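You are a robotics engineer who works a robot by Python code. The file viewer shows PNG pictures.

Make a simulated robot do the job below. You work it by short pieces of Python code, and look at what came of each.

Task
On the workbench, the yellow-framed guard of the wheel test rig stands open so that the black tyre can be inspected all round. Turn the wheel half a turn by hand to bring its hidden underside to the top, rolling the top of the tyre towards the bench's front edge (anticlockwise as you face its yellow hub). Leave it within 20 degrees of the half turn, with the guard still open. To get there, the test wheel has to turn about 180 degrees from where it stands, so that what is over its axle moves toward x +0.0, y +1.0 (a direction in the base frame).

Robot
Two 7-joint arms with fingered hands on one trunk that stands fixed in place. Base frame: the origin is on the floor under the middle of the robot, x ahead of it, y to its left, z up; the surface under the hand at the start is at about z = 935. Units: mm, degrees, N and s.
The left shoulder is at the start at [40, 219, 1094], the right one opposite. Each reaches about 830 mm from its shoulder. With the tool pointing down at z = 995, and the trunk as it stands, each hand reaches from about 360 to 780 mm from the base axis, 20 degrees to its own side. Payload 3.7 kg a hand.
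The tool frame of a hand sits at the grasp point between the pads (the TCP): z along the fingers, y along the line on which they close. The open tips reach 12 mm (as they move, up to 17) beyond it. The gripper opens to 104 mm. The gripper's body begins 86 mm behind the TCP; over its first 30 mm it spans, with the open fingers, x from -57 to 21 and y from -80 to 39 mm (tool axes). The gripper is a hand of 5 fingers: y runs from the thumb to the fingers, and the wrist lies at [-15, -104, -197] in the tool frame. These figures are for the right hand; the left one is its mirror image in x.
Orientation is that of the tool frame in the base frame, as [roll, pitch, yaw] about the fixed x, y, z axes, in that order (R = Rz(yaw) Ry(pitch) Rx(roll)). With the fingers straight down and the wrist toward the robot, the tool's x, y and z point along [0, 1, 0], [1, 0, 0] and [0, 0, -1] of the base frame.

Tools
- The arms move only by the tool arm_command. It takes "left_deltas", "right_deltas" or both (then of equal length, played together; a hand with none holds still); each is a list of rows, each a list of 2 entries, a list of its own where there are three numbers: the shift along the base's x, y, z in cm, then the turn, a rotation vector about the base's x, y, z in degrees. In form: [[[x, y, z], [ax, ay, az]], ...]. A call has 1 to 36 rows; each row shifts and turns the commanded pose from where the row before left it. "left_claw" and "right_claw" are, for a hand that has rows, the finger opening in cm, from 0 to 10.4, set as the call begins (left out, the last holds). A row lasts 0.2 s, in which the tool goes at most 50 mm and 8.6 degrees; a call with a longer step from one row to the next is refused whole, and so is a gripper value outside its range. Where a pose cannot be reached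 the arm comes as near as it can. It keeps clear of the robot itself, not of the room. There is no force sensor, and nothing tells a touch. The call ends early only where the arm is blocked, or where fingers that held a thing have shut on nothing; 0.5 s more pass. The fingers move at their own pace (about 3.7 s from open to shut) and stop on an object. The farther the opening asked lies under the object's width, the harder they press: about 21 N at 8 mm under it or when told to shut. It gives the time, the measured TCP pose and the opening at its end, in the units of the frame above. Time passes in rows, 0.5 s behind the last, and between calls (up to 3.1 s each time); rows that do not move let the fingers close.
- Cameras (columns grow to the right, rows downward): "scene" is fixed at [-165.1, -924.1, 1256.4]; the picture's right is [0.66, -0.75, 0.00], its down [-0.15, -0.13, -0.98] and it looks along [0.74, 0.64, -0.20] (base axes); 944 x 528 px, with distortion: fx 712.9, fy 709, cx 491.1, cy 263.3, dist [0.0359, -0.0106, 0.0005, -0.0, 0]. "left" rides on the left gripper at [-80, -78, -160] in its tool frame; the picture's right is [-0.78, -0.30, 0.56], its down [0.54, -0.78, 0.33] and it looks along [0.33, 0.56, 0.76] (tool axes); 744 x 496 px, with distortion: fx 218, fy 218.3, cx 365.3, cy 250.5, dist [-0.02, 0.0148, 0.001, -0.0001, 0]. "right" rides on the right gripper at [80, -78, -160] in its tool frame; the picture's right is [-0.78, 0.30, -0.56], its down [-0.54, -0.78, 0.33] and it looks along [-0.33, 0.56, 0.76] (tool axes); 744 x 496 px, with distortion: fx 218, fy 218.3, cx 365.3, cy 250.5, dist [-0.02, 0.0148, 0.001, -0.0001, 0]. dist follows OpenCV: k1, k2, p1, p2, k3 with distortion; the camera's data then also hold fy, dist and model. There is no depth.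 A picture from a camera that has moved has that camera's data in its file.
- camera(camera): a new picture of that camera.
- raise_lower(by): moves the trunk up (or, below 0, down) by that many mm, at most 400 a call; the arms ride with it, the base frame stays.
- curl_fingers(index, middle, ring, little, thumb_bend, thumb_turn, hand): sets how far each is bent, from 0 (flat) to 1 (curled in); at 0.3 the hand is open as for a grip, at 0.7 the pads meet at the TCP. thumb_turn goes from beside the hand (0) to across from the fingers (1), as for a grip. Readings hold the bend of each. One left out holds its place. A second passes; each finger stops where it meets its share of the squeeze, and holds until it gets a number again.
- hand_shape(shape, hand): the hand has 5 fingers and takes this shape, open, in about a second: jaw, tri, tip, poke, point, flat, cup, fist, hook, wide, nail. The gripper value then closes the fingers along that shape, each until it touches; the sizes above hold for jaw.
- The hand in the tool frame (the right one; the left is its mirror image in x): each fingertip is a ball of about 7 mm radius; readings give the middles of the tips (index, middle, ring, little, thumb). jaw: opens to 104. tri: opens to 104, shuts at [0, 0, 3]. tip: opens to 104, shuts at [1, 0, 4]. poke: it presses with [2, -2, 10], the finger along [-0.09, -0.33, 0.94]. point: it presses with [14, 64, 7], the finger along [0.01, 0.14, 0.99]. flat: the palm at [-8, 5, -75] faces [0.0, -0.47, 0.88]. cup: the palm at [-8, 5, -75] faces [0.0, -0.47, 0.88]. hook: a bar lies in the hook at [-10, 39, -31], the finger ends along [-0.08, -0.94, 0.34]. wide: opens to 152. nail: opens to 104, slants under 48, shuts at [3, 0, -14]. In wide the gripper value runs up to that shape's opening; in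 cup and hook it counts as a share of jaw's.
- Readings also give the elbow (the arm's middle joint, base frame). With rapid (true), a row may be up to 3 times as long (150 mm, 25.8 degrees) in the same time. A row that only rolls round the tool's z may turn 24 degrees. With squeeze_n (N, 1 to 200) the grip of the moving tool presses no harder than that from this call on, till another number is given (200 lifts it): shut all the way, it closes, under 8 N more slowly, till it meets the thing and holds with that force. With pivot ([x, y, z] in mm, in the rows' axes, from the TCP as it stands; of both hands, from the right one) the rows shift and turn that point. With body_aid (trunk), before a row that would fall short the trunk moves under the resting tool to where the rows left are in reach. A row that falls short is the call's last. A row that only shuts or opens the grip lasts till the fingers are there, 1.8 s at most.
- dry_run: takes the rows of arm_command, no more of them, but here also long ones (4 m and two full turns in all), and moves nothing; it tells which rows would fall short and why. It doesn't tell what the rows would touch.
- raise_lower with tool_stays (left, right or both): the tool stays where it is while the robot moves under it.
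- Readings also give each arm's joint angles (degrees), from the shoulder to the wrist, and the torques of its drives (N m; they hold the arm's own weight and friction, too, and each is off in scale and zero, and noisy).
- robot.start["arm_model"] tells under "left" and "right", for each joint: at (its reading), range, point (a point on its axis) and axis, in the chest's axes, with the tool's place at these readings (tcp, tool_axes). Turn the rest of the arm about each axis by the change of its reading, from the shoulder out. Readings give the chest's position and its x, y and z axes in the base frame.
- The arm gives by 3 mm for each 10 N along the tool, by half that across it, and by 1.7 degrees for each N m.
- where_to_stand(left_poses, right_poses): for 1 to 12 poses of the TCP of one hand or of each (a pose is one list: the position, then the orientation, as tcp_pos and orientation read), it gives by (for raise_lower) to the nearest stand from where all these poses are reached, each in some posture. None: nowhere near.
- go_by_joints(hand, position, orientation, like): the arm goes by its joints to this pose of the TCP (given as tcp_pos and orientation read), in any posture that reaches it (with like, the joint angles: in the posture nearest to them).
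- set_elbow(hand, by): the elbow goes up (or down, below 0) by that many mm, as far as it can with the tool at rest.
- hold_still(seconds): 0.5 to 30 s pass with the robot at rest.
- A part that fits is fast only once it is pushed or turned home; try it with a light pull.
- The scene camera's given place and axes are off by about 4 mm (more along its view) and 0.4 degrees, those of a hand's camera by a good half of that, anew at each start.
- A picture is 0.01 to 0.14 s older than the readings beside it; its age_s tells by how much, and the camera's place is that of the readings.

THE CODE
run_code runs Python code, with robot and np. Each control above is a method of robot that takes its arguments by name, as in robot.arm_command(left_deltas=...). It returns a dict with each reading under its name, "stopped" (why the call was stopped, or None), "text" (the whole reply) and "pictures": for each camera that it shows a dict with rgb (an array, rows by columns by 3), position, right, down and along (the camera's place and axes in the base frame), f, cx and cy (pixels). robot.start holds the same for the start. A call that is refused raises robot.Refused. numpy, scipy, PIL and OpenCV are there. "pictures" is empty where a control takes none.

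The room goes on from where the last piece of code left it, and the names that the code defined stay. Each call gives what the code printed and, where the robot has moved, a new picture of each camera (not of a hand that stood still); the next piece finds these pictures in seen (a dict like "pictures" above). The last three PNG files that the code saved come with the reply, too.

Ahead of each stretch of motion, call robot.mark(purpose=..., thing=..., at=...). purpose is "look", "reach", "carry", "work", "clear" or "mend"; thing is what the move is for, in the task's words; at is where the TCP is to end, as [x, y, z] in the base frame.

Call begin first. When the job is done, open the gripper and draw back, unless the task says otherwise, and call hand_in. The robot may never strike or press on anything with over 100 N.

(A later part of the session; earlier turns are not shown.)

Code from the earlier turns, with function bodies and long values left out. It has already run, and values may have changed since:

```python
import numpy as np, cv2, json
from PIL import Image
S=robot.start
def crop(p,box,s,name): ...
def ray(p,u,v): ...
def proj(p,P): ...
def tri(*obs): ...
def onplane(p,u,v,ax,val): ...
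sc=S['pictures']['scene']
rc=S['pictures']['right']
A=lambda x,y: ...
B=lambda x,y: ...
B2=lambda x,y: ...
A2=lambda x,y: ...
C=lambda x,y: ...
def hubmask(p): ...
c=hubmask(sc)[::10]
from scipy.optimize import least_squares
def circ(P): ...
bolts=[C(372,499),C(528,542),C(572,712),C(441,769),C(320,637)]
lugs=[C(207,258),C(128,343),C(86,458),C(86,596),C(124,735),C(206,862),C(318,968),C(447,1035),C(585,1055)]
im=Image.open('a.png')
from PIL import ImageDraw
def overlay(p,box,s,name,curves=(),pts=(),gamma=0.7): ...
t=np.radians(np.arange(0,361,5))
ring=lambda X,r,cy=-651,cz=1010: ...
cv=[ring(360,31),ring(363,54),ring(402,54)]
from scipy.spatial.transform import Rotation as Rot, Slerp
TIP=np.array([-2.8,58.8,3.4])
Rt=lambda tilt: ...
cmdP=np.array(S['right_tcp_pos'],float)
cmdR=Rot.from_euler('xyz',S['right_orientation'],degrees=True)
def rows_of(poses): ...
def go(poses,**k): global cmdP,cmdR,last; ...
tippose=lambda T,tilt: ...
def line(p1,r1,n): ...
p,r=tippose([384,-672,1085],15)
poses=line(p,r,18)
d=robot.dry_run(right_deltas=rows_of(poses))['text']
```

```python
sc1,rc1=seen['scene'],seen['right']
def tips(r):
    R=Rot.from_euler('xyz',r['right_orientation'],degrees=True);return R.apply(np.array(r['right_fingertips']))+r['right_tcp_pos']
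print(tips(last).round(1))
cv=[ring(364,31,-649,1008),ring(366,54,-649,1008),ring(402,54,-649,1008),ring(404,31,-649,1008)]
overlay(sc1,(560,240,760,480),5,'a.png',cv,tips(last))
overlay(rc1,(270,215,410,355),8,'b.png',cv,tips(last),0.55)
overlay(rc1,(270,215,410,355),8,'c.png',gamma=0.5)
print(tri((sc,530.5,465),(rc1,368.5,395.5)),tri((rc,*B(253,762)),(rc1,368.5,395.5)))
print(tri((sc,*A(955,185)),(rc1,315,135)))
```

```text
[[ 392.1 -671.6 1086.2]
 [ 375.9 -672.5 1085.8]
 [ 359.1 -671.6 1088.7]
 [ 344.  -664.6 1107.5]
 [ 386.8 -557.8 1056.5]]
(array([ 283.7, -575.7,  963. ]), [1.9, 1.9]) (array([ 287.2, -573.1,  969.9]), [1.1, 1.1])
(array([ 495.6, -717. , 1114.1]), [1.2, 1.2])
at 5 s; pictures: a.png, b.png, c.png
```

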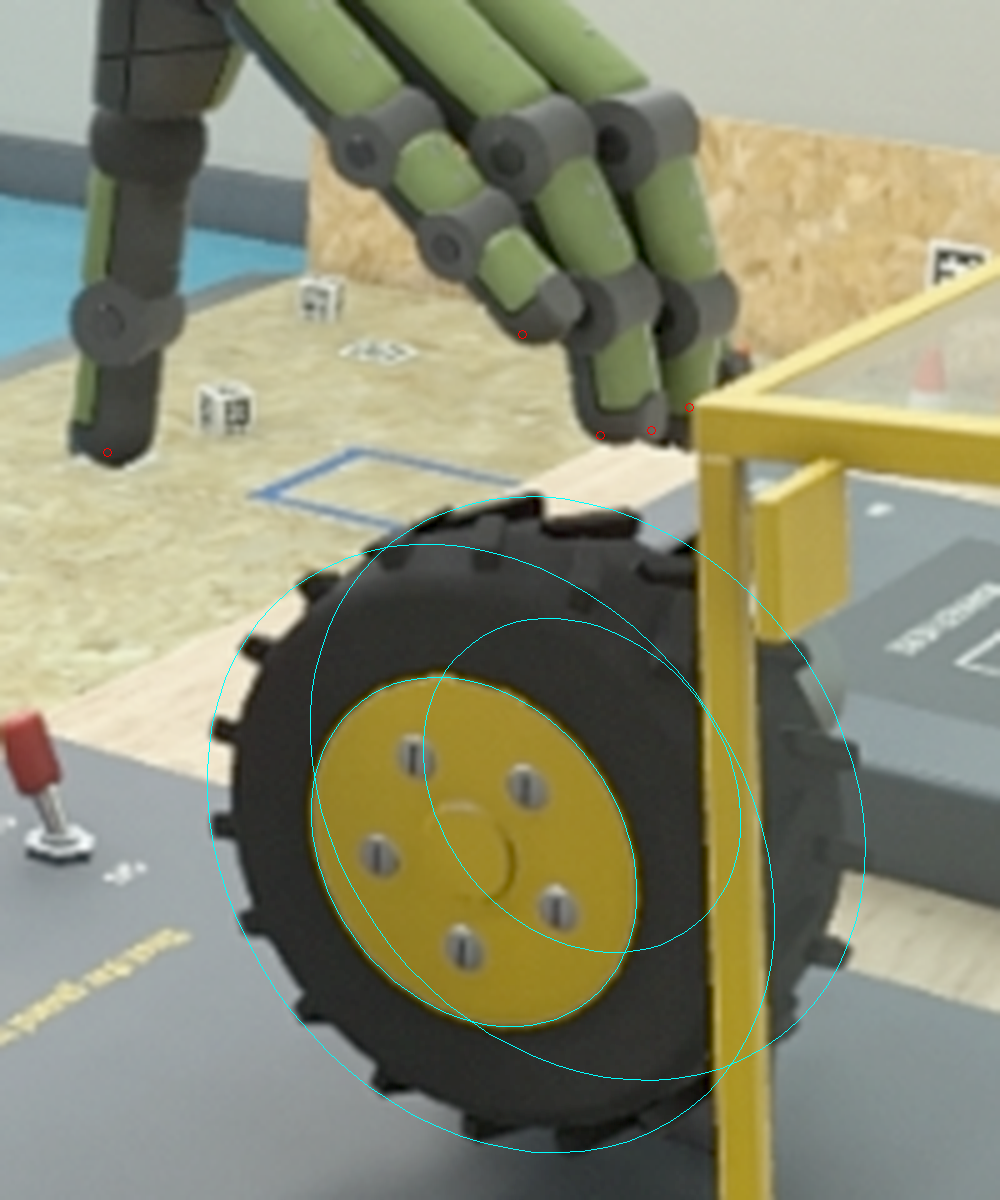

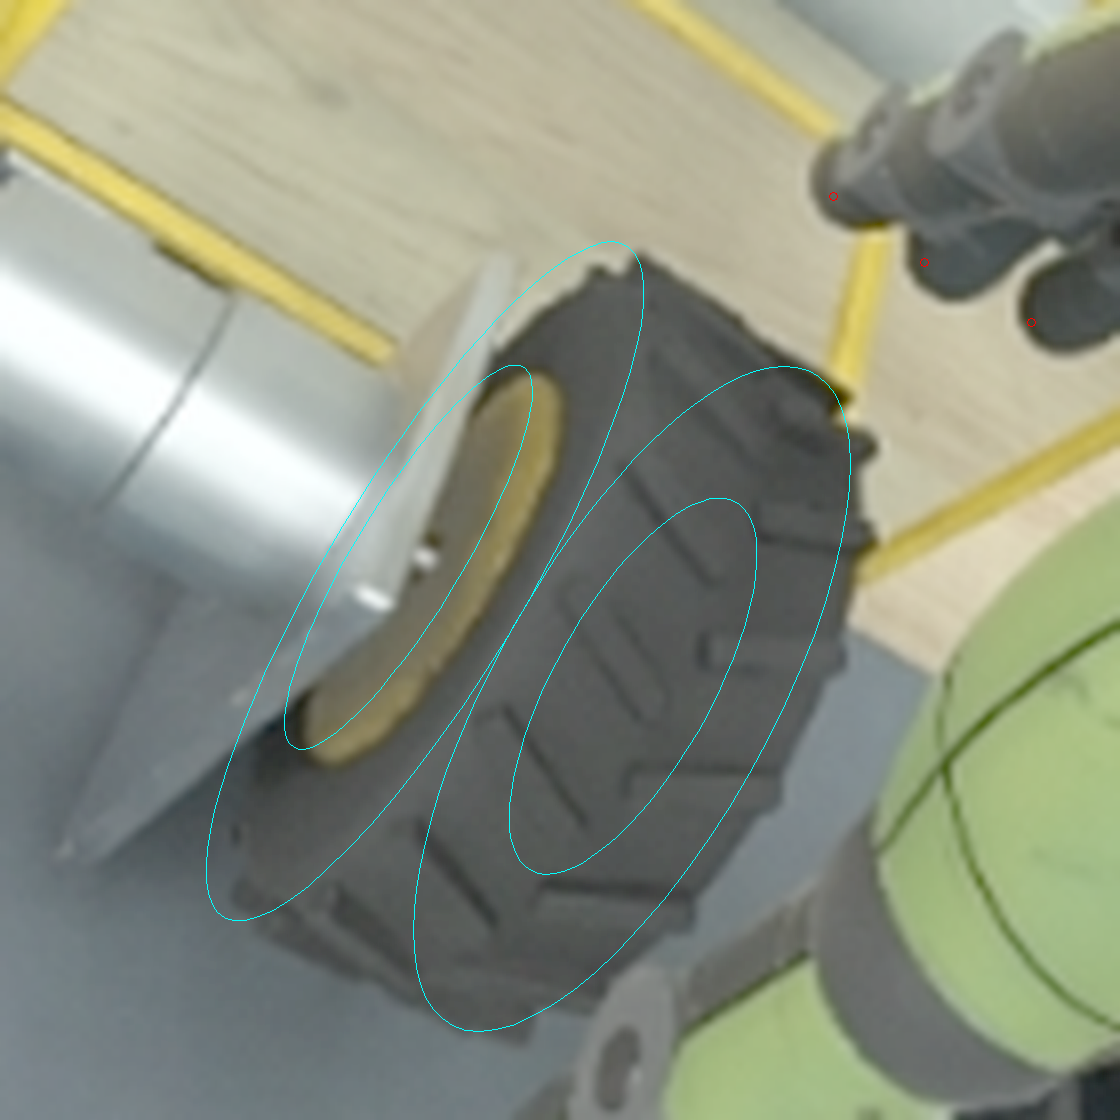

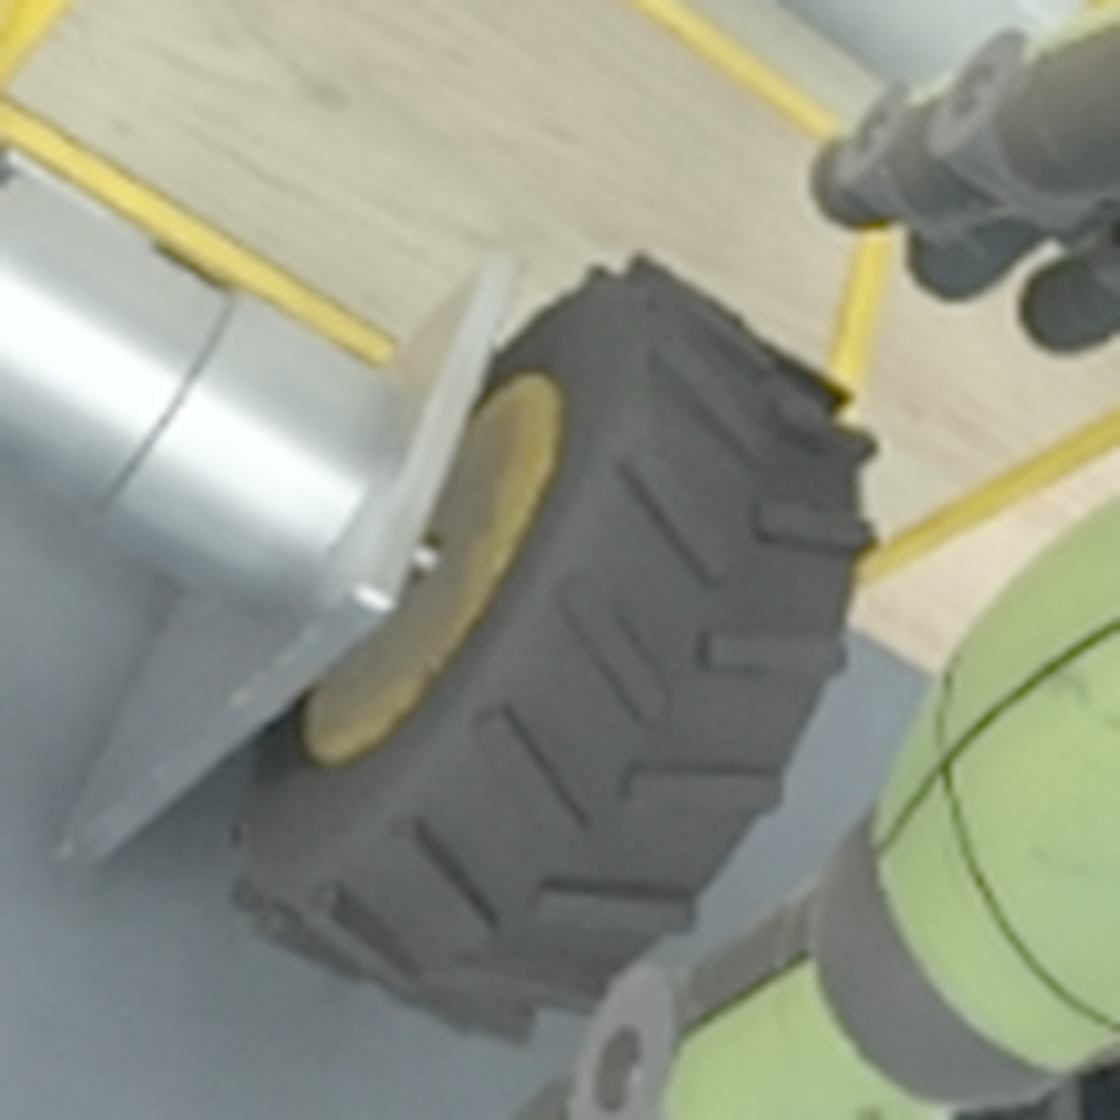

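```python
overlay(sc,(250,100,550,210),5,'a.png',pts=list(tips(S))+list(Rot.from_euler('xyz',S['left_orientation'],degrees=True).apply(np.array(S['left_fingertips']))+S['left_tcp_pos']))
overlay(rc1,(120,330,460,496),4,'b.png',pts=tips(last),gamma=0.8)
overlay(rc,(240,230,400,460),6,'c.png',pts=tips(S),gamma=0.8)
```

```text
at 5 s; pictures: a.png, b.png, c.png
```

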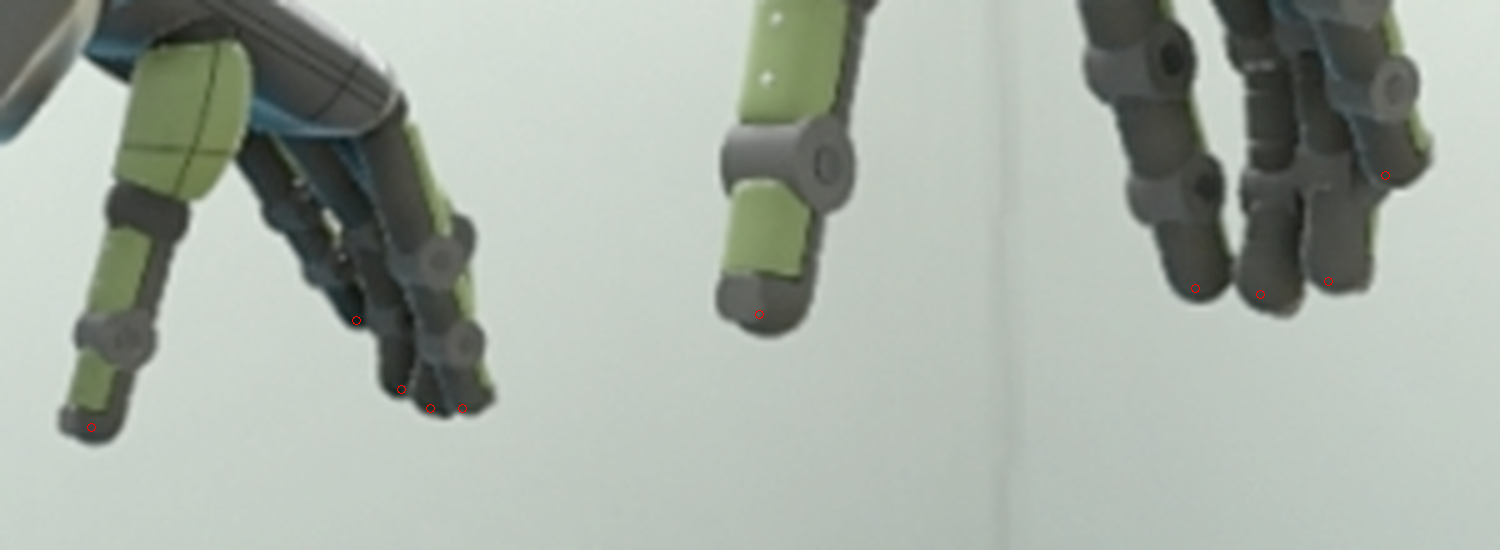

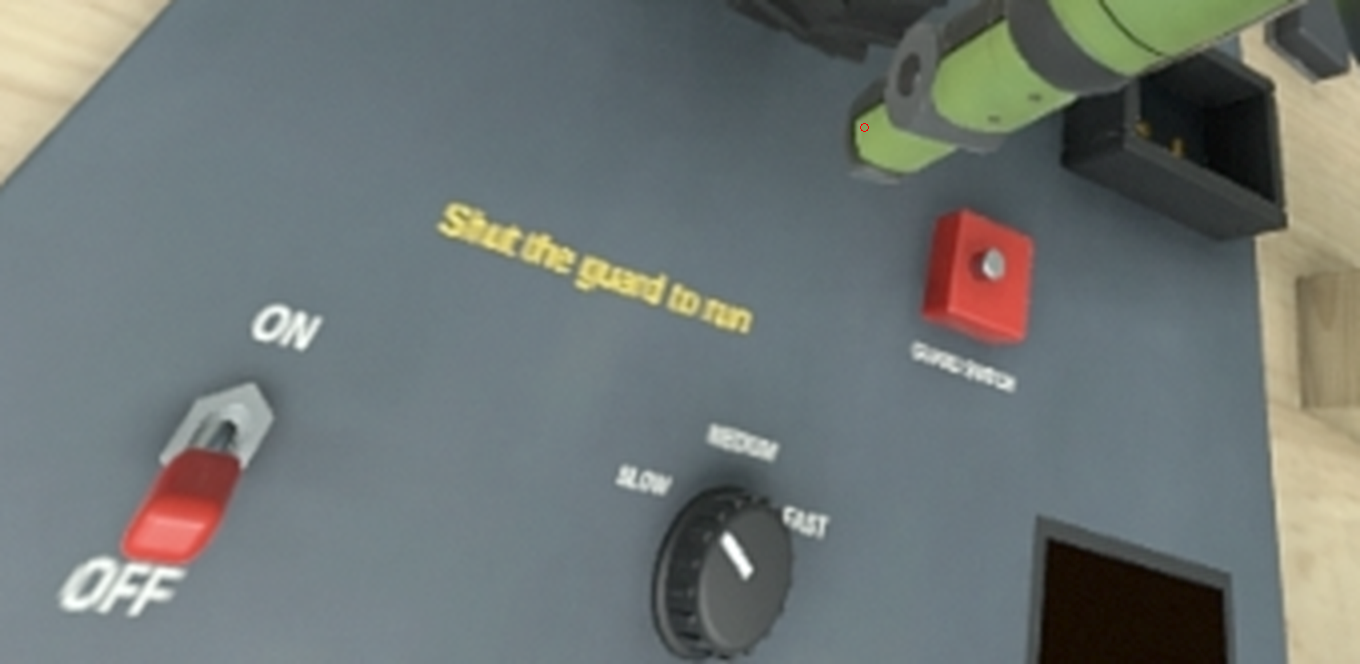

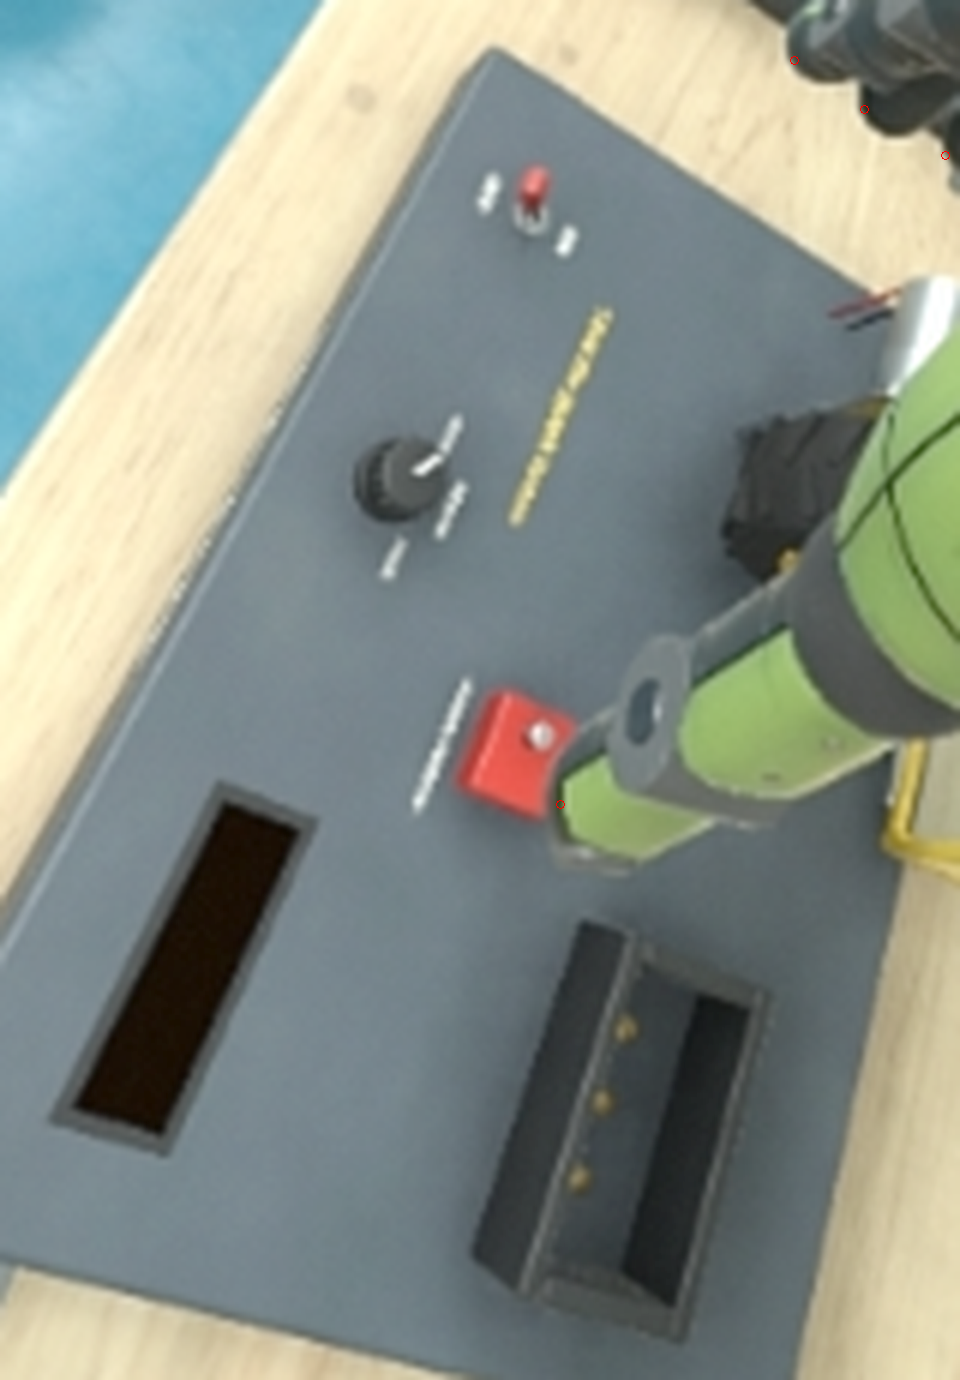

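```python
mk=lambda x0,y0,s:(lambda x,y:(x0+(x+.5)/s-.5,y0+(y+.5)/s-.5))
H1=mk(120,330,4);H0=mk(240,230,6);SA=mk(280,360,4);W1=mk(270,215,8);F0=mk(250,100,5);F1=mk(560,240,5)
feat={ # scene, rc, rc1
'ON':(SA(1220,217),H0(567,240),H1(287,328)),
'OFF':(SA(1114,183),H0(489,193),H1(120,588)),
'plunger':(SA(1003,423),H0(542,734),H1(993,264)),
'mark':(SA(922,253),H0(429,465),H1(737,555)),
'medium':(SA(973,361),H0(451,510),H1(742,442)),
'disp1':(SA(592,485),H0(226,800),H1(1046,538)),
'disp2':(SA(672,523),H0(302,827),H1(1224,591)),
'txt':(SA(1168,322),H0(561,415),H1(604,272)),
'gfar':(A(955,185),None,(315,135)),
'gnear':(A(575,380),B(825,875),None),
}
flat=['ON','OFF','medium','disp1','disp2','txt']
def adj(p,q):
    M=np.stack([p['right'],p['down'],p['along']],1);M2=M@Rot.from_rotvec(q[3:],degrees=True).as_matrix()
    return dict(p,position=p['position']+M@q[:3],right=M2[:,0],down=M2[:,1],along=M2[:,2])
def tp(r,h,i,dz):
    return Rot.from_euler('xyz',r[h+'_orientation'],degrees=True).apply(np.array(r[h+'_fingertips'][i])+[0,0,dz])+r[h+'_tcp_pos']
L1=last
fing=[(S,'right',4,F0(769,294)),(S,'right',0,F0(1198,268)),(S,'right',1,F0(1270,280)),(S,'left',4,F0(96,418)),(L1,'right',4,F1(116,428)),(L1,'right',2,F1(612,408))]
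fingh=[(0,W1(850,185)),(1,W1(948,260)),(2,W1(1062,311))]
inner=[W1(*x) for x in [(535,373),(558,390),(561,430),(548,485),(512,560),(470,630),(425,692),(380,742),(335,767),(308,752),(305,715),(485,402)]]
names=list(feat);X0=np.array([tri(*[(p,*uv) for p,uv in zip((sc,rc,rc1),feat[n]) if uv])[0] for n in names])
def onp(p,uv,X):
    o,d=ray(p,*uv);return o+d*(X-o[0])/d[0]
tt=np.radians(np.arange(0,360,.5))
def cdist(p,uvs,X,cy,cz,r):
    Q=proj(p,np.stack([X+0*tt,cy+r*np.sin(tt),cz+r*np.cos(tt)],1));out=[]
    for uv in uvs:
        i=np.argmin(((Q-uv)**2).sum(1));T=Q[(i+1)%len(Q)]-Q[i-1];T/=np.linalg.norm(T);e=uv-Q[i];out.append(T[0]*e[1]-T[1]*e[0])
    return np.array(out)
lug_out=[W1(*x) for x in [(850,400),(878,445),(877,540),(846,660),(781,795),(693,918)]]
lug_sc=lugs
def res(v,sdz):
    qs,qh,dz=v[:6],v[6:12],v[12];xo,xi,cy,cz,rh,xl,rl=v[13:20];X=v[20:].reshape(-1,3)
    cams=(adj(sc,qs),adj(rc,qh),adj(rc1,qh));r=[qs/[3,3,5,.3,.3,.3],qh/[2,2,3,.2,.2,.2],[dz/sdz]]
    for n,x in zip(names,X):
        for p,uv in zip(cams,feat[n]):
            if uv: r.append((proj(p,x)[0]-uv)/(2 if n in('gfar','gnear','txt') else .5))
        if n in flat: r.append([(x[2]-X[0,2])/.7])
    for s_,h,i,uv in fing: r.append((proj(cams[0],tp(s_,h,i,dz))[0]-uv)/1.5)
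    for i,uv in fingh: r.append((proj(cams[2],tp(L1,'right',i,dz))[0]-uv)/1.2)
    r.append(cdist(cams[0],c[::8],xo,cy,cz,rh)/.5);r.append(cdist(cams[2],np.array(inner),xi,cy,cz,rh)/.5)
    r.append(cdist(cams[0],np.array(lug_sc),xl,cy,cz,rl)/1);r.append(cdist(cams[2],np.array(lug_out),xl,cy,cz,rl)/1)
    return np.concatenate(r)
v0=np.concatenate([np.zeros(13),[362,402,-650,1008,31,363,54],X0.ravel()])
for sdz in (0.1,3):
    o=least_squares(res,v0,args=(sdz,));v=o.x
    print(o.cost,len(o.fun),v[:6].round(2),v[6:12].round(2),v[12].round(1),v[13:20].round(1),v[20:].reshape(-1,3).round(1)[[0,2,3,8,9]], np.sqrt(np.diag(np.linalg.inv(o.jac.T@o.jac)))[12:20].round(1),sep='\n')
```

```text
2863.2795998733154
135
[-7.97  2.17 11.36  0.21  0.44  0.39]
[-2.65  7.22  4.75  0.03 -0.36  0.65]
-0.0
[ 364.5  400.8 -641.5 1007.3   30.8  364.2   52.4]
[[ 447.9 -518.2  944.2]
 [ 286.6 -569.6  961.7]
 [ 345.4 -500.5  960.3]
 [ 492.2 -710.8 1110.4]
 [ 299.2 -710.2 1110.7]]
[0.1 0.8 0.6 0.6 0.8 0.2 0.8 0.6]
2838.2108772816855
135
[-7.54 -5.25 14.03  0.52  0.38  0.36]
[ 3.23  3.46 -2.02  0.15 -0.39  0.65]
-11.5
[ 365.6  401.3 -639.2 1018.5   30.6  365.    51.9]
[[ 448.1 -516.7  956.4]
 [ 287.9 -568.   973.3]
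 [ 346.4 -499.3  972.3]
 [ 492.2 -708.3 1121. ]
 [ 300.2 -708.2 1121. ]]
[1.6 0.8 0.6 0.6 1.8 0.2 0.8 0.6]
at 5 s; pictures: none, as the robot has not moved
```

```python
o=least_squares(res,v0,args=(3,),loss='cauchy');v=o.x
print(o.fun.round(1))
print(v[:6].round(2),v[6:12].round(2),v[12].round(1),v[13:20].round(1))
for n in names: print(n,tri(*[(p,*uv) for p,uv in zip((sc,rc,rc1),feat[n]) if uv]))
```

```text
[ -0.3   0.2   0.3  -0.   -0.2   0.5  -0.4   0.1   0.2  -0.4  -2.5   1.3
  -0.8   0.1   0.2  -0.    0.3  -0.1   0.    0.   -0.3  -0.1  -0.2  -0.2
  -0.   -0.2  -0.1  -0.1  -0.    0.3   0.1  -0.1   0.1   0.1  -0.1  -0.4
   0.1   0.   -0.    0.3  -0.3  -0.2  -0.1   0.3   0.1  -0.8  -0.2   0.
   0.2   2.1  -0.7  62.8   0.5  -0.  -52.4  -0.2 -16.  -87.   -0.1  22.4
   0.3  -0.4   0.1  -0.3   0.4   0.2  -0.2  -0.1   0.2   0.1  -0.2   0.1
  -0.1  -0.2   0.1  -0.4   0.2   0.7   0.4  -0.2  -0.5   0.1  -0.    0.1
   1.1  -0.    0.9   1.6   0.1   1.   -0.8   0.4   0.2   0.9  -0.5   0.
  -0.1  -0.2   0.3   0.   -0.4  -0.    0.1  -0.   -0.3   0.1  -0.2  -0.5
  -2.1   0.1  -0.3  -0.9  -0.3  -0.    0.1  -0.2   0.   -2.1  -3.1  -2.9
   0.1   0.2   0.1  -0.2   0.2  -0.3  -0.2   0.1   0.2   0.6  -0.2  -0.1
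  -0.3  -0.    0.4]
[-0.91  0.75  1.5  -0.01 -0.07  0.16] [-0.83  0.11  0.54 -0.08 -0.5   0.25] -2.3 [ 361.9  401.7 -647.5 1007.3   31.   363.7   53.8]
ON (array([ 449.9, -522.2,  941.5]), [1.7, 2.7, 2.7])
OFF (array([ 450.2, -486.6,  941.3]), [1.7, 2.3, 2.6])
plunger (array([ 285.9, -575.4,  963.2]), [1.8, 2.4, 2.7])
mark (array([ 344.8, -504.5,  961.6]), [1.8, 2.4, 2.5])
medium (array([ 340.6, -524.1,  940.6]), [1.7, 2.5, 2.6])
disp1 (array([ 237. , -507.7,  941.5]), [5.9, 9.0, 12.5])
disp2 (array([ 224.8, -523. ,  965.3]), [20.8, 17.0, 24.7])
txt (array([ 389.6, -547.7,  940. ]), [1.1, 2.2, 2.0])
gfar (array([ 495.6, -717. , 1114.1]), [1.2, 1.2])
gnear (array([ 305.5, -716.6, 1112.5]), [1.8, 1.8])
at 5 s; pictures: none, as the robot has not moved
```

```python
feat['disp1']=(SA(592,485),H0(226,800),None);feat['disp2']=(SA(672,523),H0(302,827),H1(1046,538))
for sdz in (0.1,3):
    o=least_squares(res,v,args=(sdz,),loss='soft_l1');v=o.x
    print(o.cost,len(o.fun),v[:6].round(2),v[6:12].round(2),v[12].round(1),v[13:20].round(1),v[20:].reshape(-1,3).round(1)[[0,2,3,8,9]], np.sqrt(np.diag(np.linalg.inv(o.jac.T@o.jac)))[12:20].round(1),sep='\n')
qs,qh=v[:6],v[6:12];xo,xi,cy,cz,rh,xl,rl=v[13:20]
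scA=adj(sc,qs);rc1A=adj(rc1,qh)
pol=lambda P:(round(float(np.degrees(np.arctan2(P[1]-cy,P[2]-cz))),1),round(float(np.hypot(P[1]-cy,P[2]-cz)),1))
print('bolts',[pol(onp(scA,uv,xo-.5)) for uv in bolts])
print('lugs',[pol(onp(scA,uv,xl)) for uv in lugs])
print('carcass',[pol(onp(scA,uv,xl+2)) for uv in [C(113,530),C(135,410),C(128,665),C(180,800),C(265,905)]])
def oncyl(p,uv,r):
    o,d=ray(p,*uv);a=d[1:]@d[1:];oc=o[1:]-[cy,cz];b=oc@d[1:];cc=oc@oc-r*r;P=o+d*(-b-np.sqrt(b*b-a*cc))/a;return round(P[0],1),pol(P)[0]
print('lug ends hand',[oncyl(rc1A,W1(*x),rl) for x in [(710,652),(842,655),(572,590),(660,708),(765,520),(872,535),(632,780),(778,785),(490,715),(578,830)]])
print('lug ends scene',[oncyl(scA,C(*x),rl-.5) for x in [(722,362),(740,283),(605,262),(612,203),(472,210),(478,165),(690,228),(555,172),(675,155)]])
```

```text
15.807833569147435
133
[-0.56  1.14  1.77 -0.15 -0.07  0.15]
[-2.93  0.47  1.92 -0.13 -0.36  0.16]
-0.0
[ 362.4  402.3 -647.8 1005.2   31.1  364.1   53.8]
[[ 450.7 -520.2  935.3]
 [ 286.  -573.6  958. ]
 [ 345.  -502.3  956. ]
 [ 497.1 -714.9 1110.5]
 [ 304.2 -714.2 1108.2]]
[0.1 1.1 0.9 0.7 1.1 0.2 1.1 0.6]
15.559094422643675
133
[-0.49  0.37  2.1  -0.11 -0.08  0.15]
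[-2.08  0.07  1.15 -0.11 -0.39  0.16]
-1.4
[ 362.4  402.3 -647.5 1006.5   31.1  364.1   53.8]
[[ 450.6 -520.   936.8]
 [ 286.1 -573.4  959.3]
 [ 345.  -502.2  957.4]
 [ 497.  -714.6 1111.7]
 [ 304.3 -713.9 1109.4]]
[1.9 1.1 0.8 0.8 2.2 0.2 1.1 0.6]
bolts [(35.5, 18.2), (-35.3, 18.2), (-106.6, 18.1), (-178.9, 17.8), (107.2, 17.8)]
lugs [(42.3, 53.8), (61.4, 53.9), (80.8, 53.8), (101.2, 53.5), (121.2, 54.0), (141.3, 53.5), (161.8, 53.6), (-178.4, 53.9), (-158.2, 54.0)]
carcass [(91.3, 50.0), (71.2, 49.9), (112.1, 50.9), (132.4, 52.5), (150.7, 52.7)]
lug ends hand [(np.float64(381.4), 29.1), (np.float64(364.6), 20.3), (np.float64(400.8), 31.1), (np.float64(383.9), 38.3), (np.float64(381.0), 9.1), (np.float64(364.8), 1.2), (np.float64(382.1), 47.8), (np.float64(365.1), 39.4), (np.float64(401.5), 49.1), (np.float64(384.1), 56.7)]
lug ends scene [(np.float64(365.3), -37.5), (np.float64(382.0), -29.8), (np.float64(366.6), -18.0), (np.float64(382.5), -10.0), (np.float64(366.7), 1.4), (np.float64(386.2), 11.7), (np.float64(386.2), -19.5), (np.float64(386.8), 0.7), (np.float64(404.2), -7.4)]
at 5 s; pictures: none, as the robot has not moved
```

```python
CY,CZ,WX=-647.6,1005.6,382.0
for n,uv,X in [('mid DIP',F1(700,310),376),('mid PIP',F1(648,138),376),('ring DIP',F1(620,310),359),('ring PIP',F1(535,150),359)]:
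    P=onp(adj(sc1,qs),uv,X);print(n,P.round(1),Rot.from_euler('xyz',L1['right_orientation'],degrees=True).inv().apply(P-L1['right_tcp_pos']).round(1))
def arc(phi,rho,tilt):
    a=np.radians(phi);return tippose([WX,CY+rho*np.sin(a),CZ+rho*np.cos(a)],tilt)
tiltof=lambda phi:float(np.interp(phi,[-60,0,105],[17,22,45]))
down=[arc(-26,77,15.5),arc(-38,71,16),arc(-49,67,16.5),arc(-57,63.5,17),arc(-60,60,17),arc(-60,57,17)]
stroke=[arc(ph,57,tiltof(ph)) for ph in np.linspace(-60,104,22)[1:]]
print(robot.dry_run(right_deltas=rows_of(down+stroke))['text'])
```

```text
mid DIP [ 376.  -677.6 1105.8] [-10.8  69.2 -14.2]
mid PIP [ 376.  -666.9 1133.3] [-10.8  66.  -43.6]
ring DIP [ 359.  -671.8 1108.1] [-27.8  64.2 -18. ]
ring PIP [ 359.  -655.6 1132.4] [-27.8  54.8 -45.7]
every row is in reach
right fingertips at the last pose, as now bent (base frame): [[391.0, -590.0, 992.0], [374.0, -591.0, 992.0], [357.0, -589.0, 995.0], [342.0, -574.0, 1007.0], [385.0, -506.0, 910.0]]
at 5 s; pictures: scene
```

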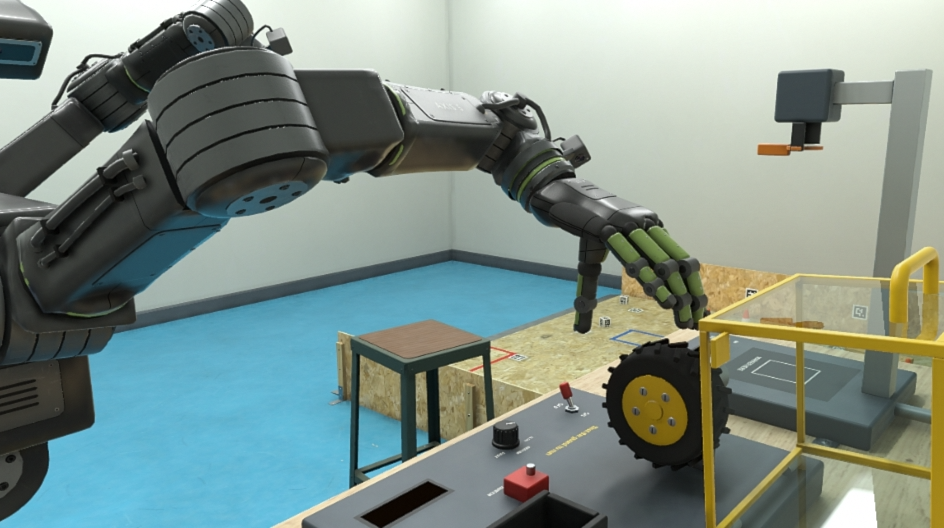

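```python
robot.mark(purpose='reach',thing='black tyre of the test wheel',at=down[-1][0].round().tolist())
r=robot.curl_fingers(hand='right',thumb_turn=0.0,thumb_bend=0.15)
print('\n'.join(l for l in r['text'].split('\n') if not l.startswith('left')))
th=np.array(r['right_fingertips'][4])
for p,R in (down+stroke)[::2]: print((p+R.apply(th)).round(), (p+R.apply([-11,69,-14])).round(), (p+R.apply([-11,66,-44])).round(),(p+R.apply([80,-78,-160])).round())
```

```text
time: 6.0
right_tcp_pos: [386.7, -614.2, 1074.0]
right_orientation: [165.1, 0.0, 0.1]
right_width: 120.7
right_shape: fingers
right_bend: [0.3, 0.3, 0.3, 0.3, 0.17, 0.75]
right_fingertips: [[5.3, 58.5, 3.1], [-10.9, 59.2, 3.7], [-27.7, 59.1, 0.7], [-42.8, 57.1, -19.3], [40.4, -72.3, -9.8]]
right_joint angles: [-7.3, 118.6, 9.1, 97.2, 66.9, -96.6, 98.7]
right_joint torques: [7.7, 11.65, 5.53, -3.32, -1.14, -0.1, 0.06]
right_elbow: [77.7, -497.6, 1243.8]
trunk travel left (down, up): [-331.0, 140.0]
chest position: [1.2, -3.6, 1093.4]
chest axes: [[1.0, 0.0, -0.001], [0.0, 1.0, 0.0024], [0.001, -0.0024, 1.0]]
[ 425. -551. 1052.] [ 374. -687. 1094.] [ 374. -676. 1122.] [ 465. -506. 1196.]
[ 425. -569. 1025.] [ 374. -703. 1069.] [ 374. -692. 1097.] [ 465. -521. 1167.]
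[ 425. -570. 1010.] [ 374. -704. 1055.] [ 374. -693. 1083.] [ 465. -521. 1152.]
[ 425. -564. 1013.] [ 374. -697. 1060.] [ 374. -685. 1088.] [ 465. -513. 1155.]
[ 425. -553. 1021.] [ 374. -686. 1071.] [ 374. -673. 1099.] [ 465. -499. 1161.]
[ 425. -540. 1026.] [ 374. -672. 1079.] [ 374. -658. 1106.] [ 465. -483. 1165.]
[ 425. -526. 1026.] [ 374. -656. 1082.] [ 374. -642. 1109.] [ 465. -466. 1164.]
[ 425. -512. 1020.] [ 374. -640. 1082.] [ 374. -625. 1108.] [ 465. -446. 1154.]
[ 425. -500. 1008.] [ 374. -624. 1077.] [ 374. -607. 1102.] [ 465. -426. 1138.]
[ 425. -491.  992.] [ 374. -610. 1068.] [ 374. -591. 1093.] [ 465. -408. 1118.]
[ 425. -484.  973.] [ 374. -598. 1057.] [ 374. -579. 1080.] [ 465. -394. 1094.]
[ 425. -482.  952.] [ 374. -591. 1042.] [ 374. -570. 1064.] [ 465. -385. 1067.]
[ 425. -483.  930.] [ 374. -587. 1027.] [ 374. -565. 1048.] [ 465. -380. 1039.]
[ 425. -490.  909.] [ 374. -587. 1011.] [ 374. -564. 1031.] [ 465. -380. 1011.]
at 6 s; pictures: scene, right
```

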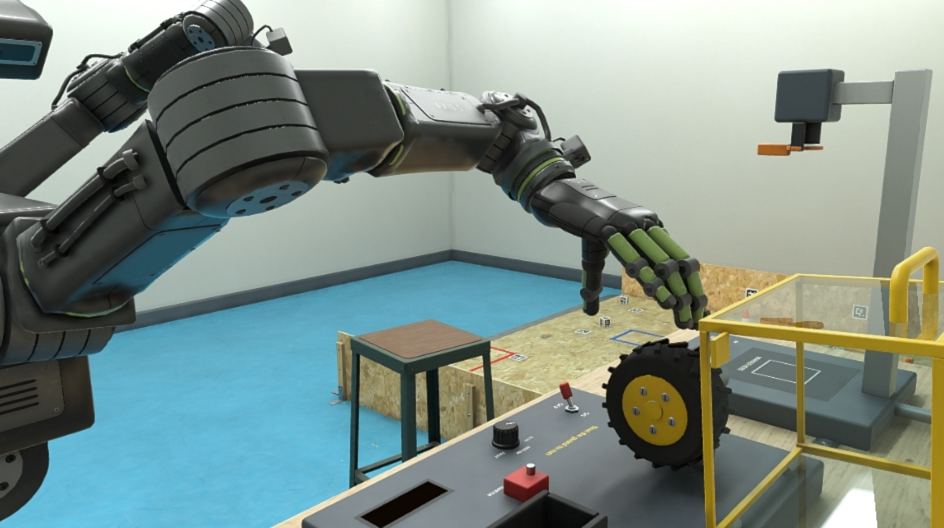

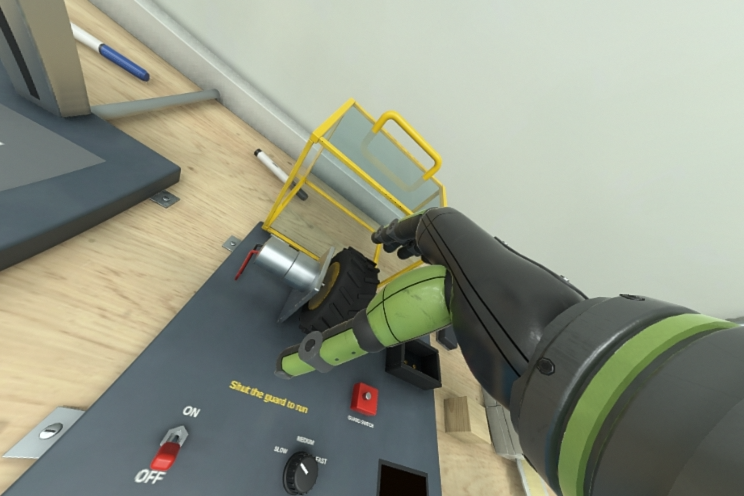

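```python
r=go(down)
print(tips(r).round(1),[pol(P) for P in tips(r)[:3]])
def wheel_angle(p,name=None):
    pa=adj(p,qs);im=p['rgb'].astype(np.float32)
    g=np.arange(-60,60.01,.2);Y,Z=np.meshgrid(-g,-g)
    uv=proj(pa,np.stack([xo-.5+0*Y.ravel(),cy+Y.ravel(),cz+Z.ravel()],1)).astype(np.float32).reshape(*Y.shape,2)
    W=cv2.remap(im,uv[...,0],uv[...,1],cv2.INTER_CUBIC)
    rr=np.hypot(Y,Z);an=np.arctan2(Y,Z);m=(rr>15)&(rr<21)
    f=-(W[...,0]-W[...,2])[m];f=f-f.mean();z=(f*np.exp(5j*an[m])).mean()
    if name: Image.fromarray((255*(np.clip(W,0,255)/255)**.7).astype(np.uint8)).resize((900,900),Image.LANCZOS).save(name)
    return round(float(np.degrees(np.angle(z))/5%72),1),round(float(abs(z)),1)
a0=wheel_angle(sc)[0];print(a0,wheel_angle(r['pictures']['scene']))
overlay(adj(r['pictures']['scene'],qs),(540,220,780,480),4,'a.png',pts=tips(r))
overlay(adj(r['pictures']['right'],qh),(270,180,450,360),6,'b.png',pts=tips(r),gamma=.55)
```

```text
cmd [ 384.8 -639.7 1020.2] [163.   0.   0.] stopped None
time: 7.7
right_tcp_pos: [385.2, -640.9, 1021.6]
right_orientation: [162.8, 0.0, 0.0]
right_width: 135.3
right_shape: fingers
right_bend: [0.28, 0.29, 0.3, 0.3, 0.29, 0.32]
right_fingertips: [[6.0, 61.2, 2.3], [-10.4, 61.5, 3.0], [-27.5, 59.7, 0.3], [-42.8, 57.1, -19.3], [89.2, -56.6, -41.9]]
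right_joint angles: [-8.7, 113.4, 4.0, 98.7, 59.0, -92.9, 102.4]
right_joint torques: [6.63, 11.51, 5.67, -1.42, -0.13, 0.0, 0.01]
right_elbow: [77.7, -508.5, 1216.8]
right joints allow a turn about the tool's z of: [110.0, -120.0]
trunk travel left (down, up): [-331.0, 140.0]
chest position: [1.6, -3.9, 1093.8]
chest axes: [[1.0, -0.0002, -0.0009], [0.0002, 1.0, 0.0029], [0.0009, -0.0029, 1.0]]
[[ 391.2 -700.  1037.5]
 [ 374.8 -700.5 1036.9]
 [ 357.7 -698.  1039. ]
 [ 342.4 -689.7 1056.9]
 [ 474.4 -574.4 1044.9]] [(-59.5, 61.0), (-60.2, 61.1), (-57.3, 60.0)]
Traceback (most recent call last):
  File "code13", line 13, in <module>
    a0=wheel_angle(sc)[0];print(a0,wheel_angle(r['pictures']['scene']))
                                               ~~~~~~~~~~~~~^^^^^^^^^
KeyError: 'scene'
at 8 s; pictures: scene, right
```

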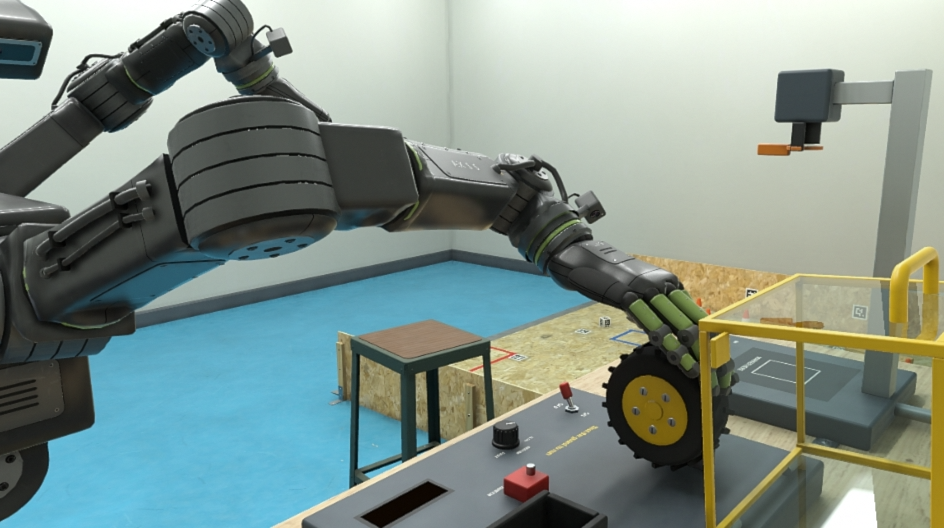

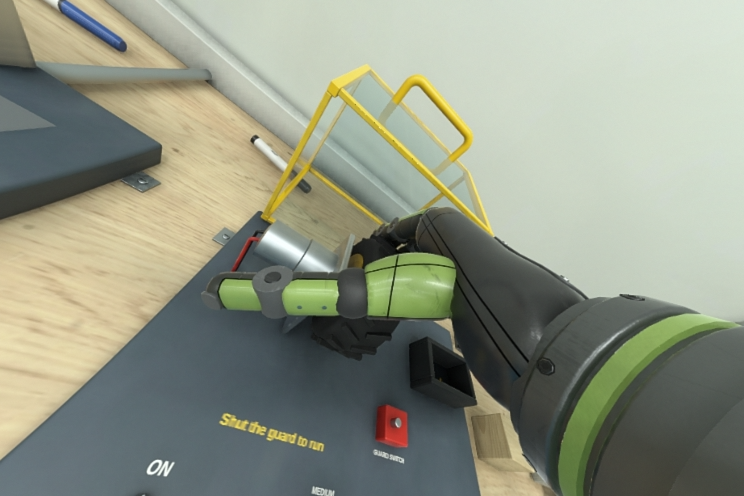

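```python
a0=wheel_angle(sc)[0];print(a0,wheel_angle(seen['scene']))
part=[arc(ph,float(np.interp(ph,[-60,0],[57,57.5])),tiltof(ph)) for ph in [-55,-47,-38,-29,-20,-11,-2,5]]
robot.mark(purpose='work',thing='test wheel: roll the top of the tyre towards the front edge',at=part[-1][0].round().tolist())
r=go(part)
print(tips(r).round(1),[pol(P) for P in tips(r)[:3]])
p=robot.camera(camera='scene')['pictures']['scene'];print(wheel_angle(p,'b.png'))
overlay(adj(p,qs),(500,200,780,480),4,'a.png',pts=tips(r))
```

```text
36.2 (35.6, 23.6)
cmd [ 384.8 -587.2 1042.9] [156.9   0.    0. ] stopped None
time: 9.8
right_tcp_pos: [384.7, -584.9, 1044.3]
right_orientation: [157.0, -0.2, -0.1]
right_width: 152.4
right_shape: fingers
right_bend: [0.3, 0.29, 0.3, 0.3, 0.13, 0.06]
right_fingertips: [[5.4, 59.1, 3.3], [-11.2, 60.3, 4.3], [-27.5, 59.7, 0.3], [-43.7, 55.8, -19.2], [108.0, -39.8, -86.4]]
right_joint angles: [-12.1, 120.3, 8.2, 108.1, 61.4, -100.1, 112.4]
right_joint torques: [7.02, 10.55, 5.34, -2.97, -0.83, -0.43, 0.11]
right_elbow: [93.0, -493.4, 1247.7]
right joints allow a turn about the tool's z of: [90.0, -250.0]
trunk travel left (down, up): [-331.0, 140.0]
chest position: [-0.0, -1.5, 1092.3]
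chest axes: [[1.0, 0.0001, -0.0011], [-0.0001, 1.0, 0.0022], [0.0011, -0.0022, 1.0]]
[[ 389.9 -640.6 1064.4]
 [ 373.3 -642.1 1063.9]
 [ 357.  -639.9 1067.3]
 [ 340.8 -628.7 1083.6]
 [ 492.6 -514.7 1108.7]] [(6.8, 58.2), (5.4, 57.6), (7.1, 61.2)]
(34.5, 24.0)
at 10 s; pictures: scene, right, b.png, a.png
```

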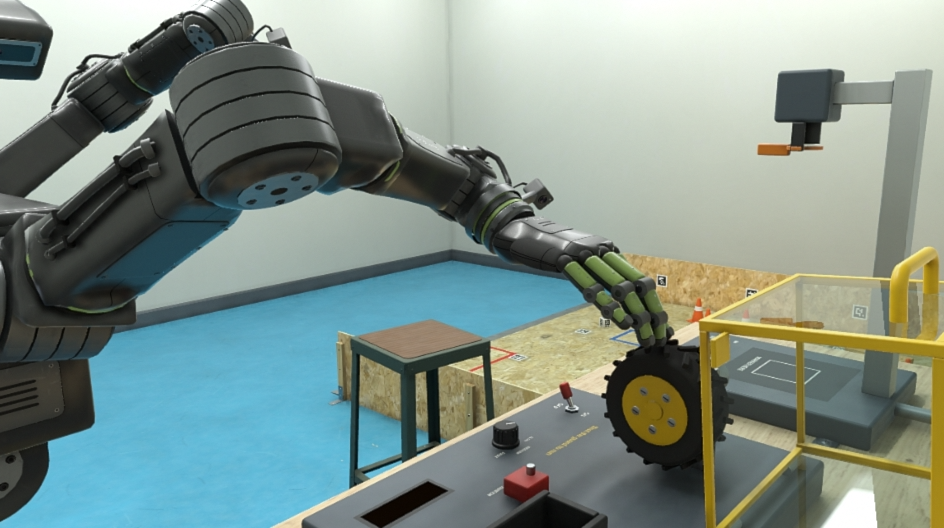

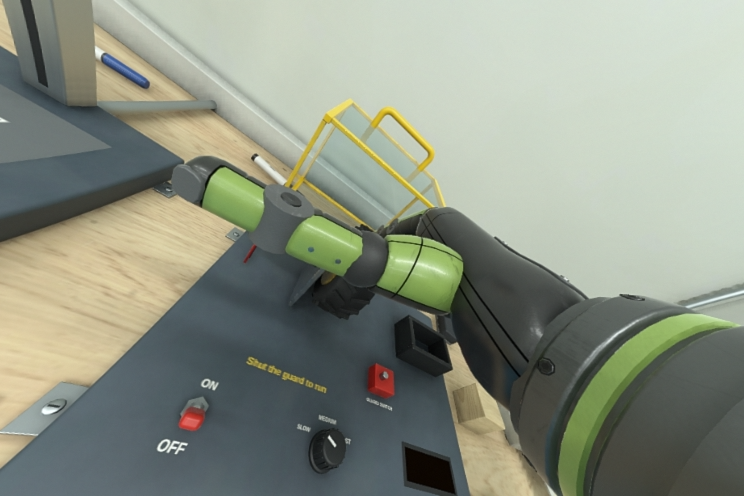

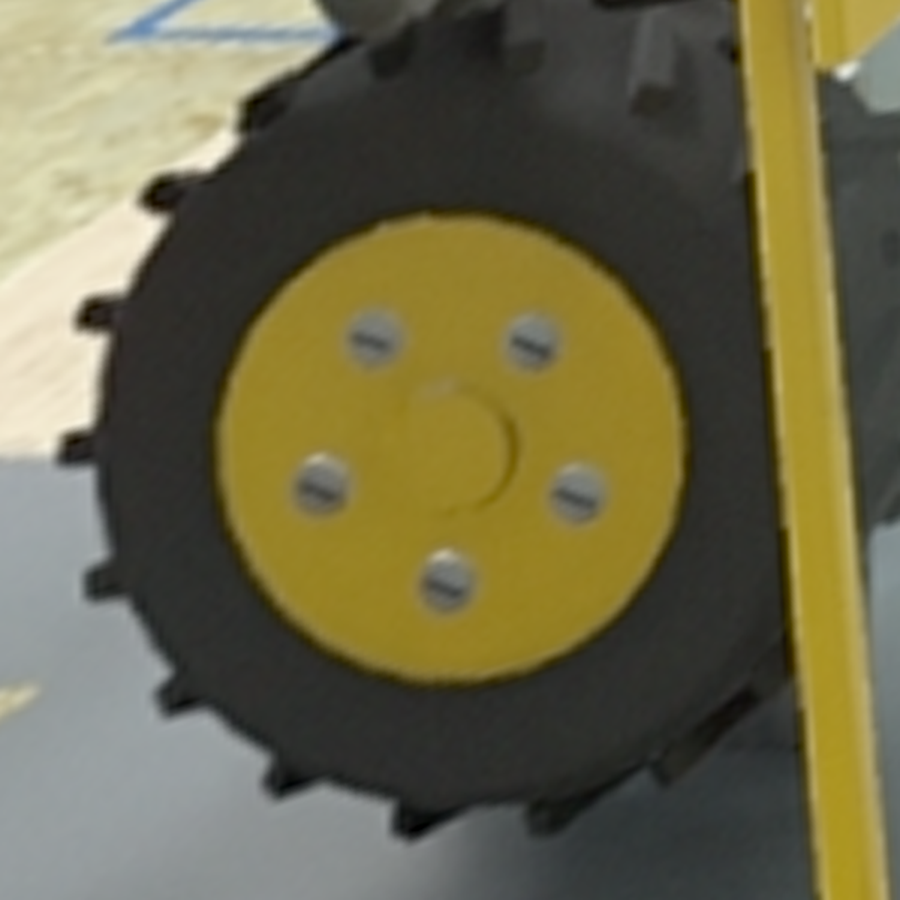

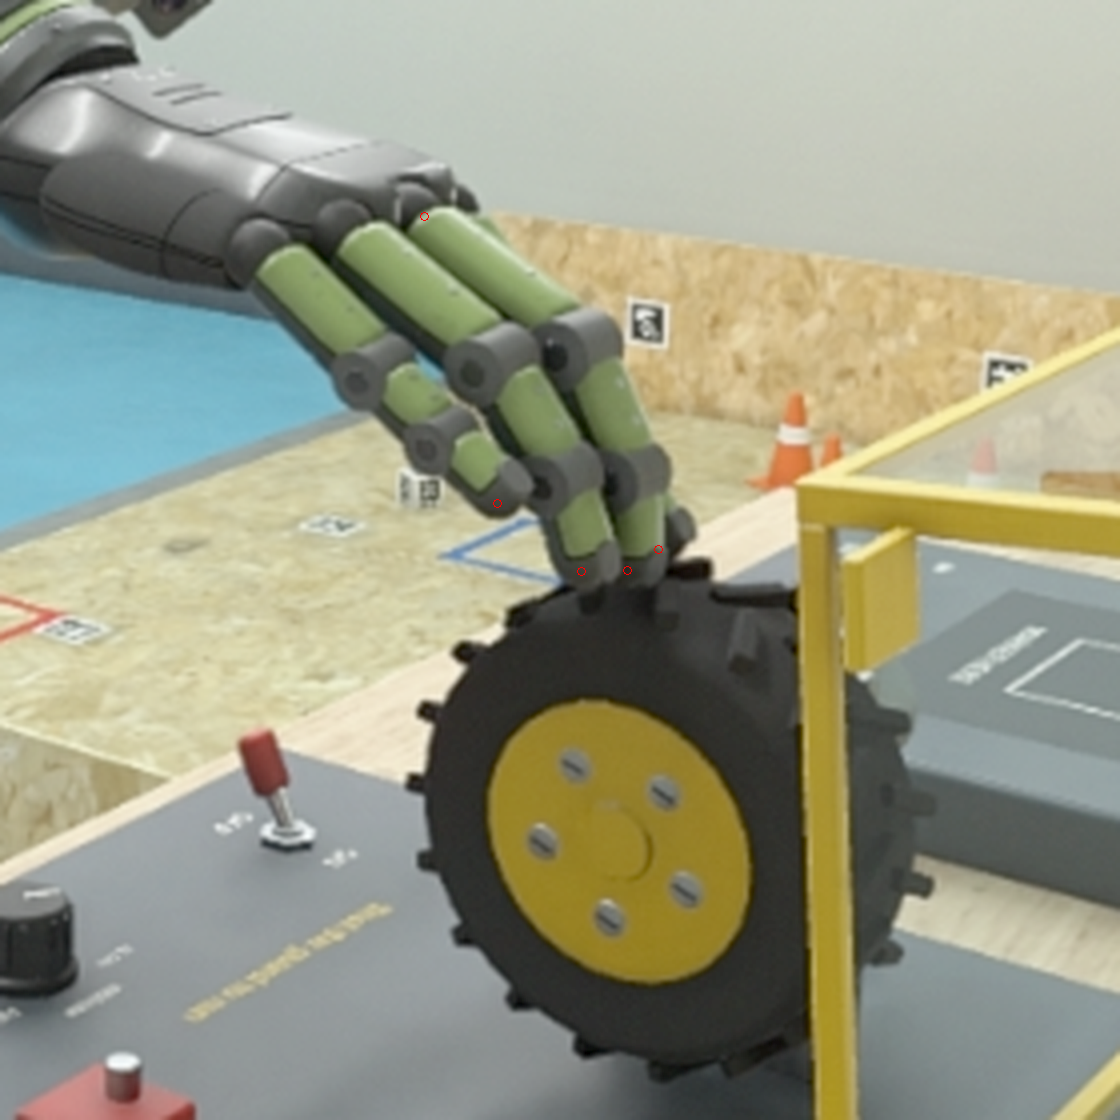

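```python
part=[arc(ph,float(np.interp(ph,[5,25,70],[57.2,56,55.5])),tiltof(ph)) for ph in [11,19,28,37,46,55,64,73,82,89,94]]
th=np.array(r['right_fingertips'][4])
print([(p+R.apply(th)).round().tolist() for p,R in part[::2]])
robot.mark(purpose='work',thing='test wheel: roll the top of the tyre towards the front edge',at=part[-1][0].round().tolist())
r=go(part)
print(tips(r).round(1),[pol(P) for P in tips(r)[:3]])
p=robot.camera(camera='scene')['pictures']['scene'];print(wheel_angle(p,'b.png'))
overlay(adj(p,qs),(380,260,780,520),3,'a.png',pts=tips(r))
```

```text
[[493.0, -510.0, 1102.0], [493.0, -492.0, 1088.0], [493.0, -476.0, 1068.0], [493.0, -465.0, 1045.0], [493.0, -459.0, 1019.0], [493.0, -459.0, 1001.0]]
cmd [ 384.8 -546.6  964.4] [137.4   0.    0. ] stopped None
time: 12.5
right_tcp_pos: [384.5, -541.8, 964.8]
right_orientation: [137.0, 0.1, 0.4]
right_width: 151.6
right_shape: fingers
right_bend: [0.32, 0.32, 0.3, 0.3, 0.13, 0.06]
right_fingertips: [[5.5, 55.7, 4.2], [-10.9, 56.5, 4.2], [-27.0, 59.1, 0.4], [-43.7, 55.8, -19.2], [108.0, -39.8, -86.4]]
right_joint angles: [-40.5, 132.5, 10.2, 118.0, 54.1, -108.4, 145.8]
right_joint torques: [10.84, 5.14, 2.45, -3.9, -0.89, -1.05, 0.03]
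right_elbow: [195.2, -449.7, 1248.3]
right joints allow a turn about the tool's z of: [30.0, -100.0]
trunk travel left (down, up): [-331.0, 140.0]
chest position: [1.3, -0.9, 1093.3]
chest axes: [[1.0, 0.0, -0.0014], [0.0, 1.0, 0.0008], [0.0014, -0.0008, 1.0]]
[[ 390.4 -585.4  999.7]
 [ 374.  -586.1 1000.3]
 [ 357.9 -585.5 1004.9]
 [ 341.1 -569.8 1017. ]
 [ 491.9 -453.  1000.7]] [(96.3, 62.5), (95.8, 61.7), (91.6, 62.0)]
(63.3, 26.7)
at 12 s; pictures: scene, right, b.png, a.png
```

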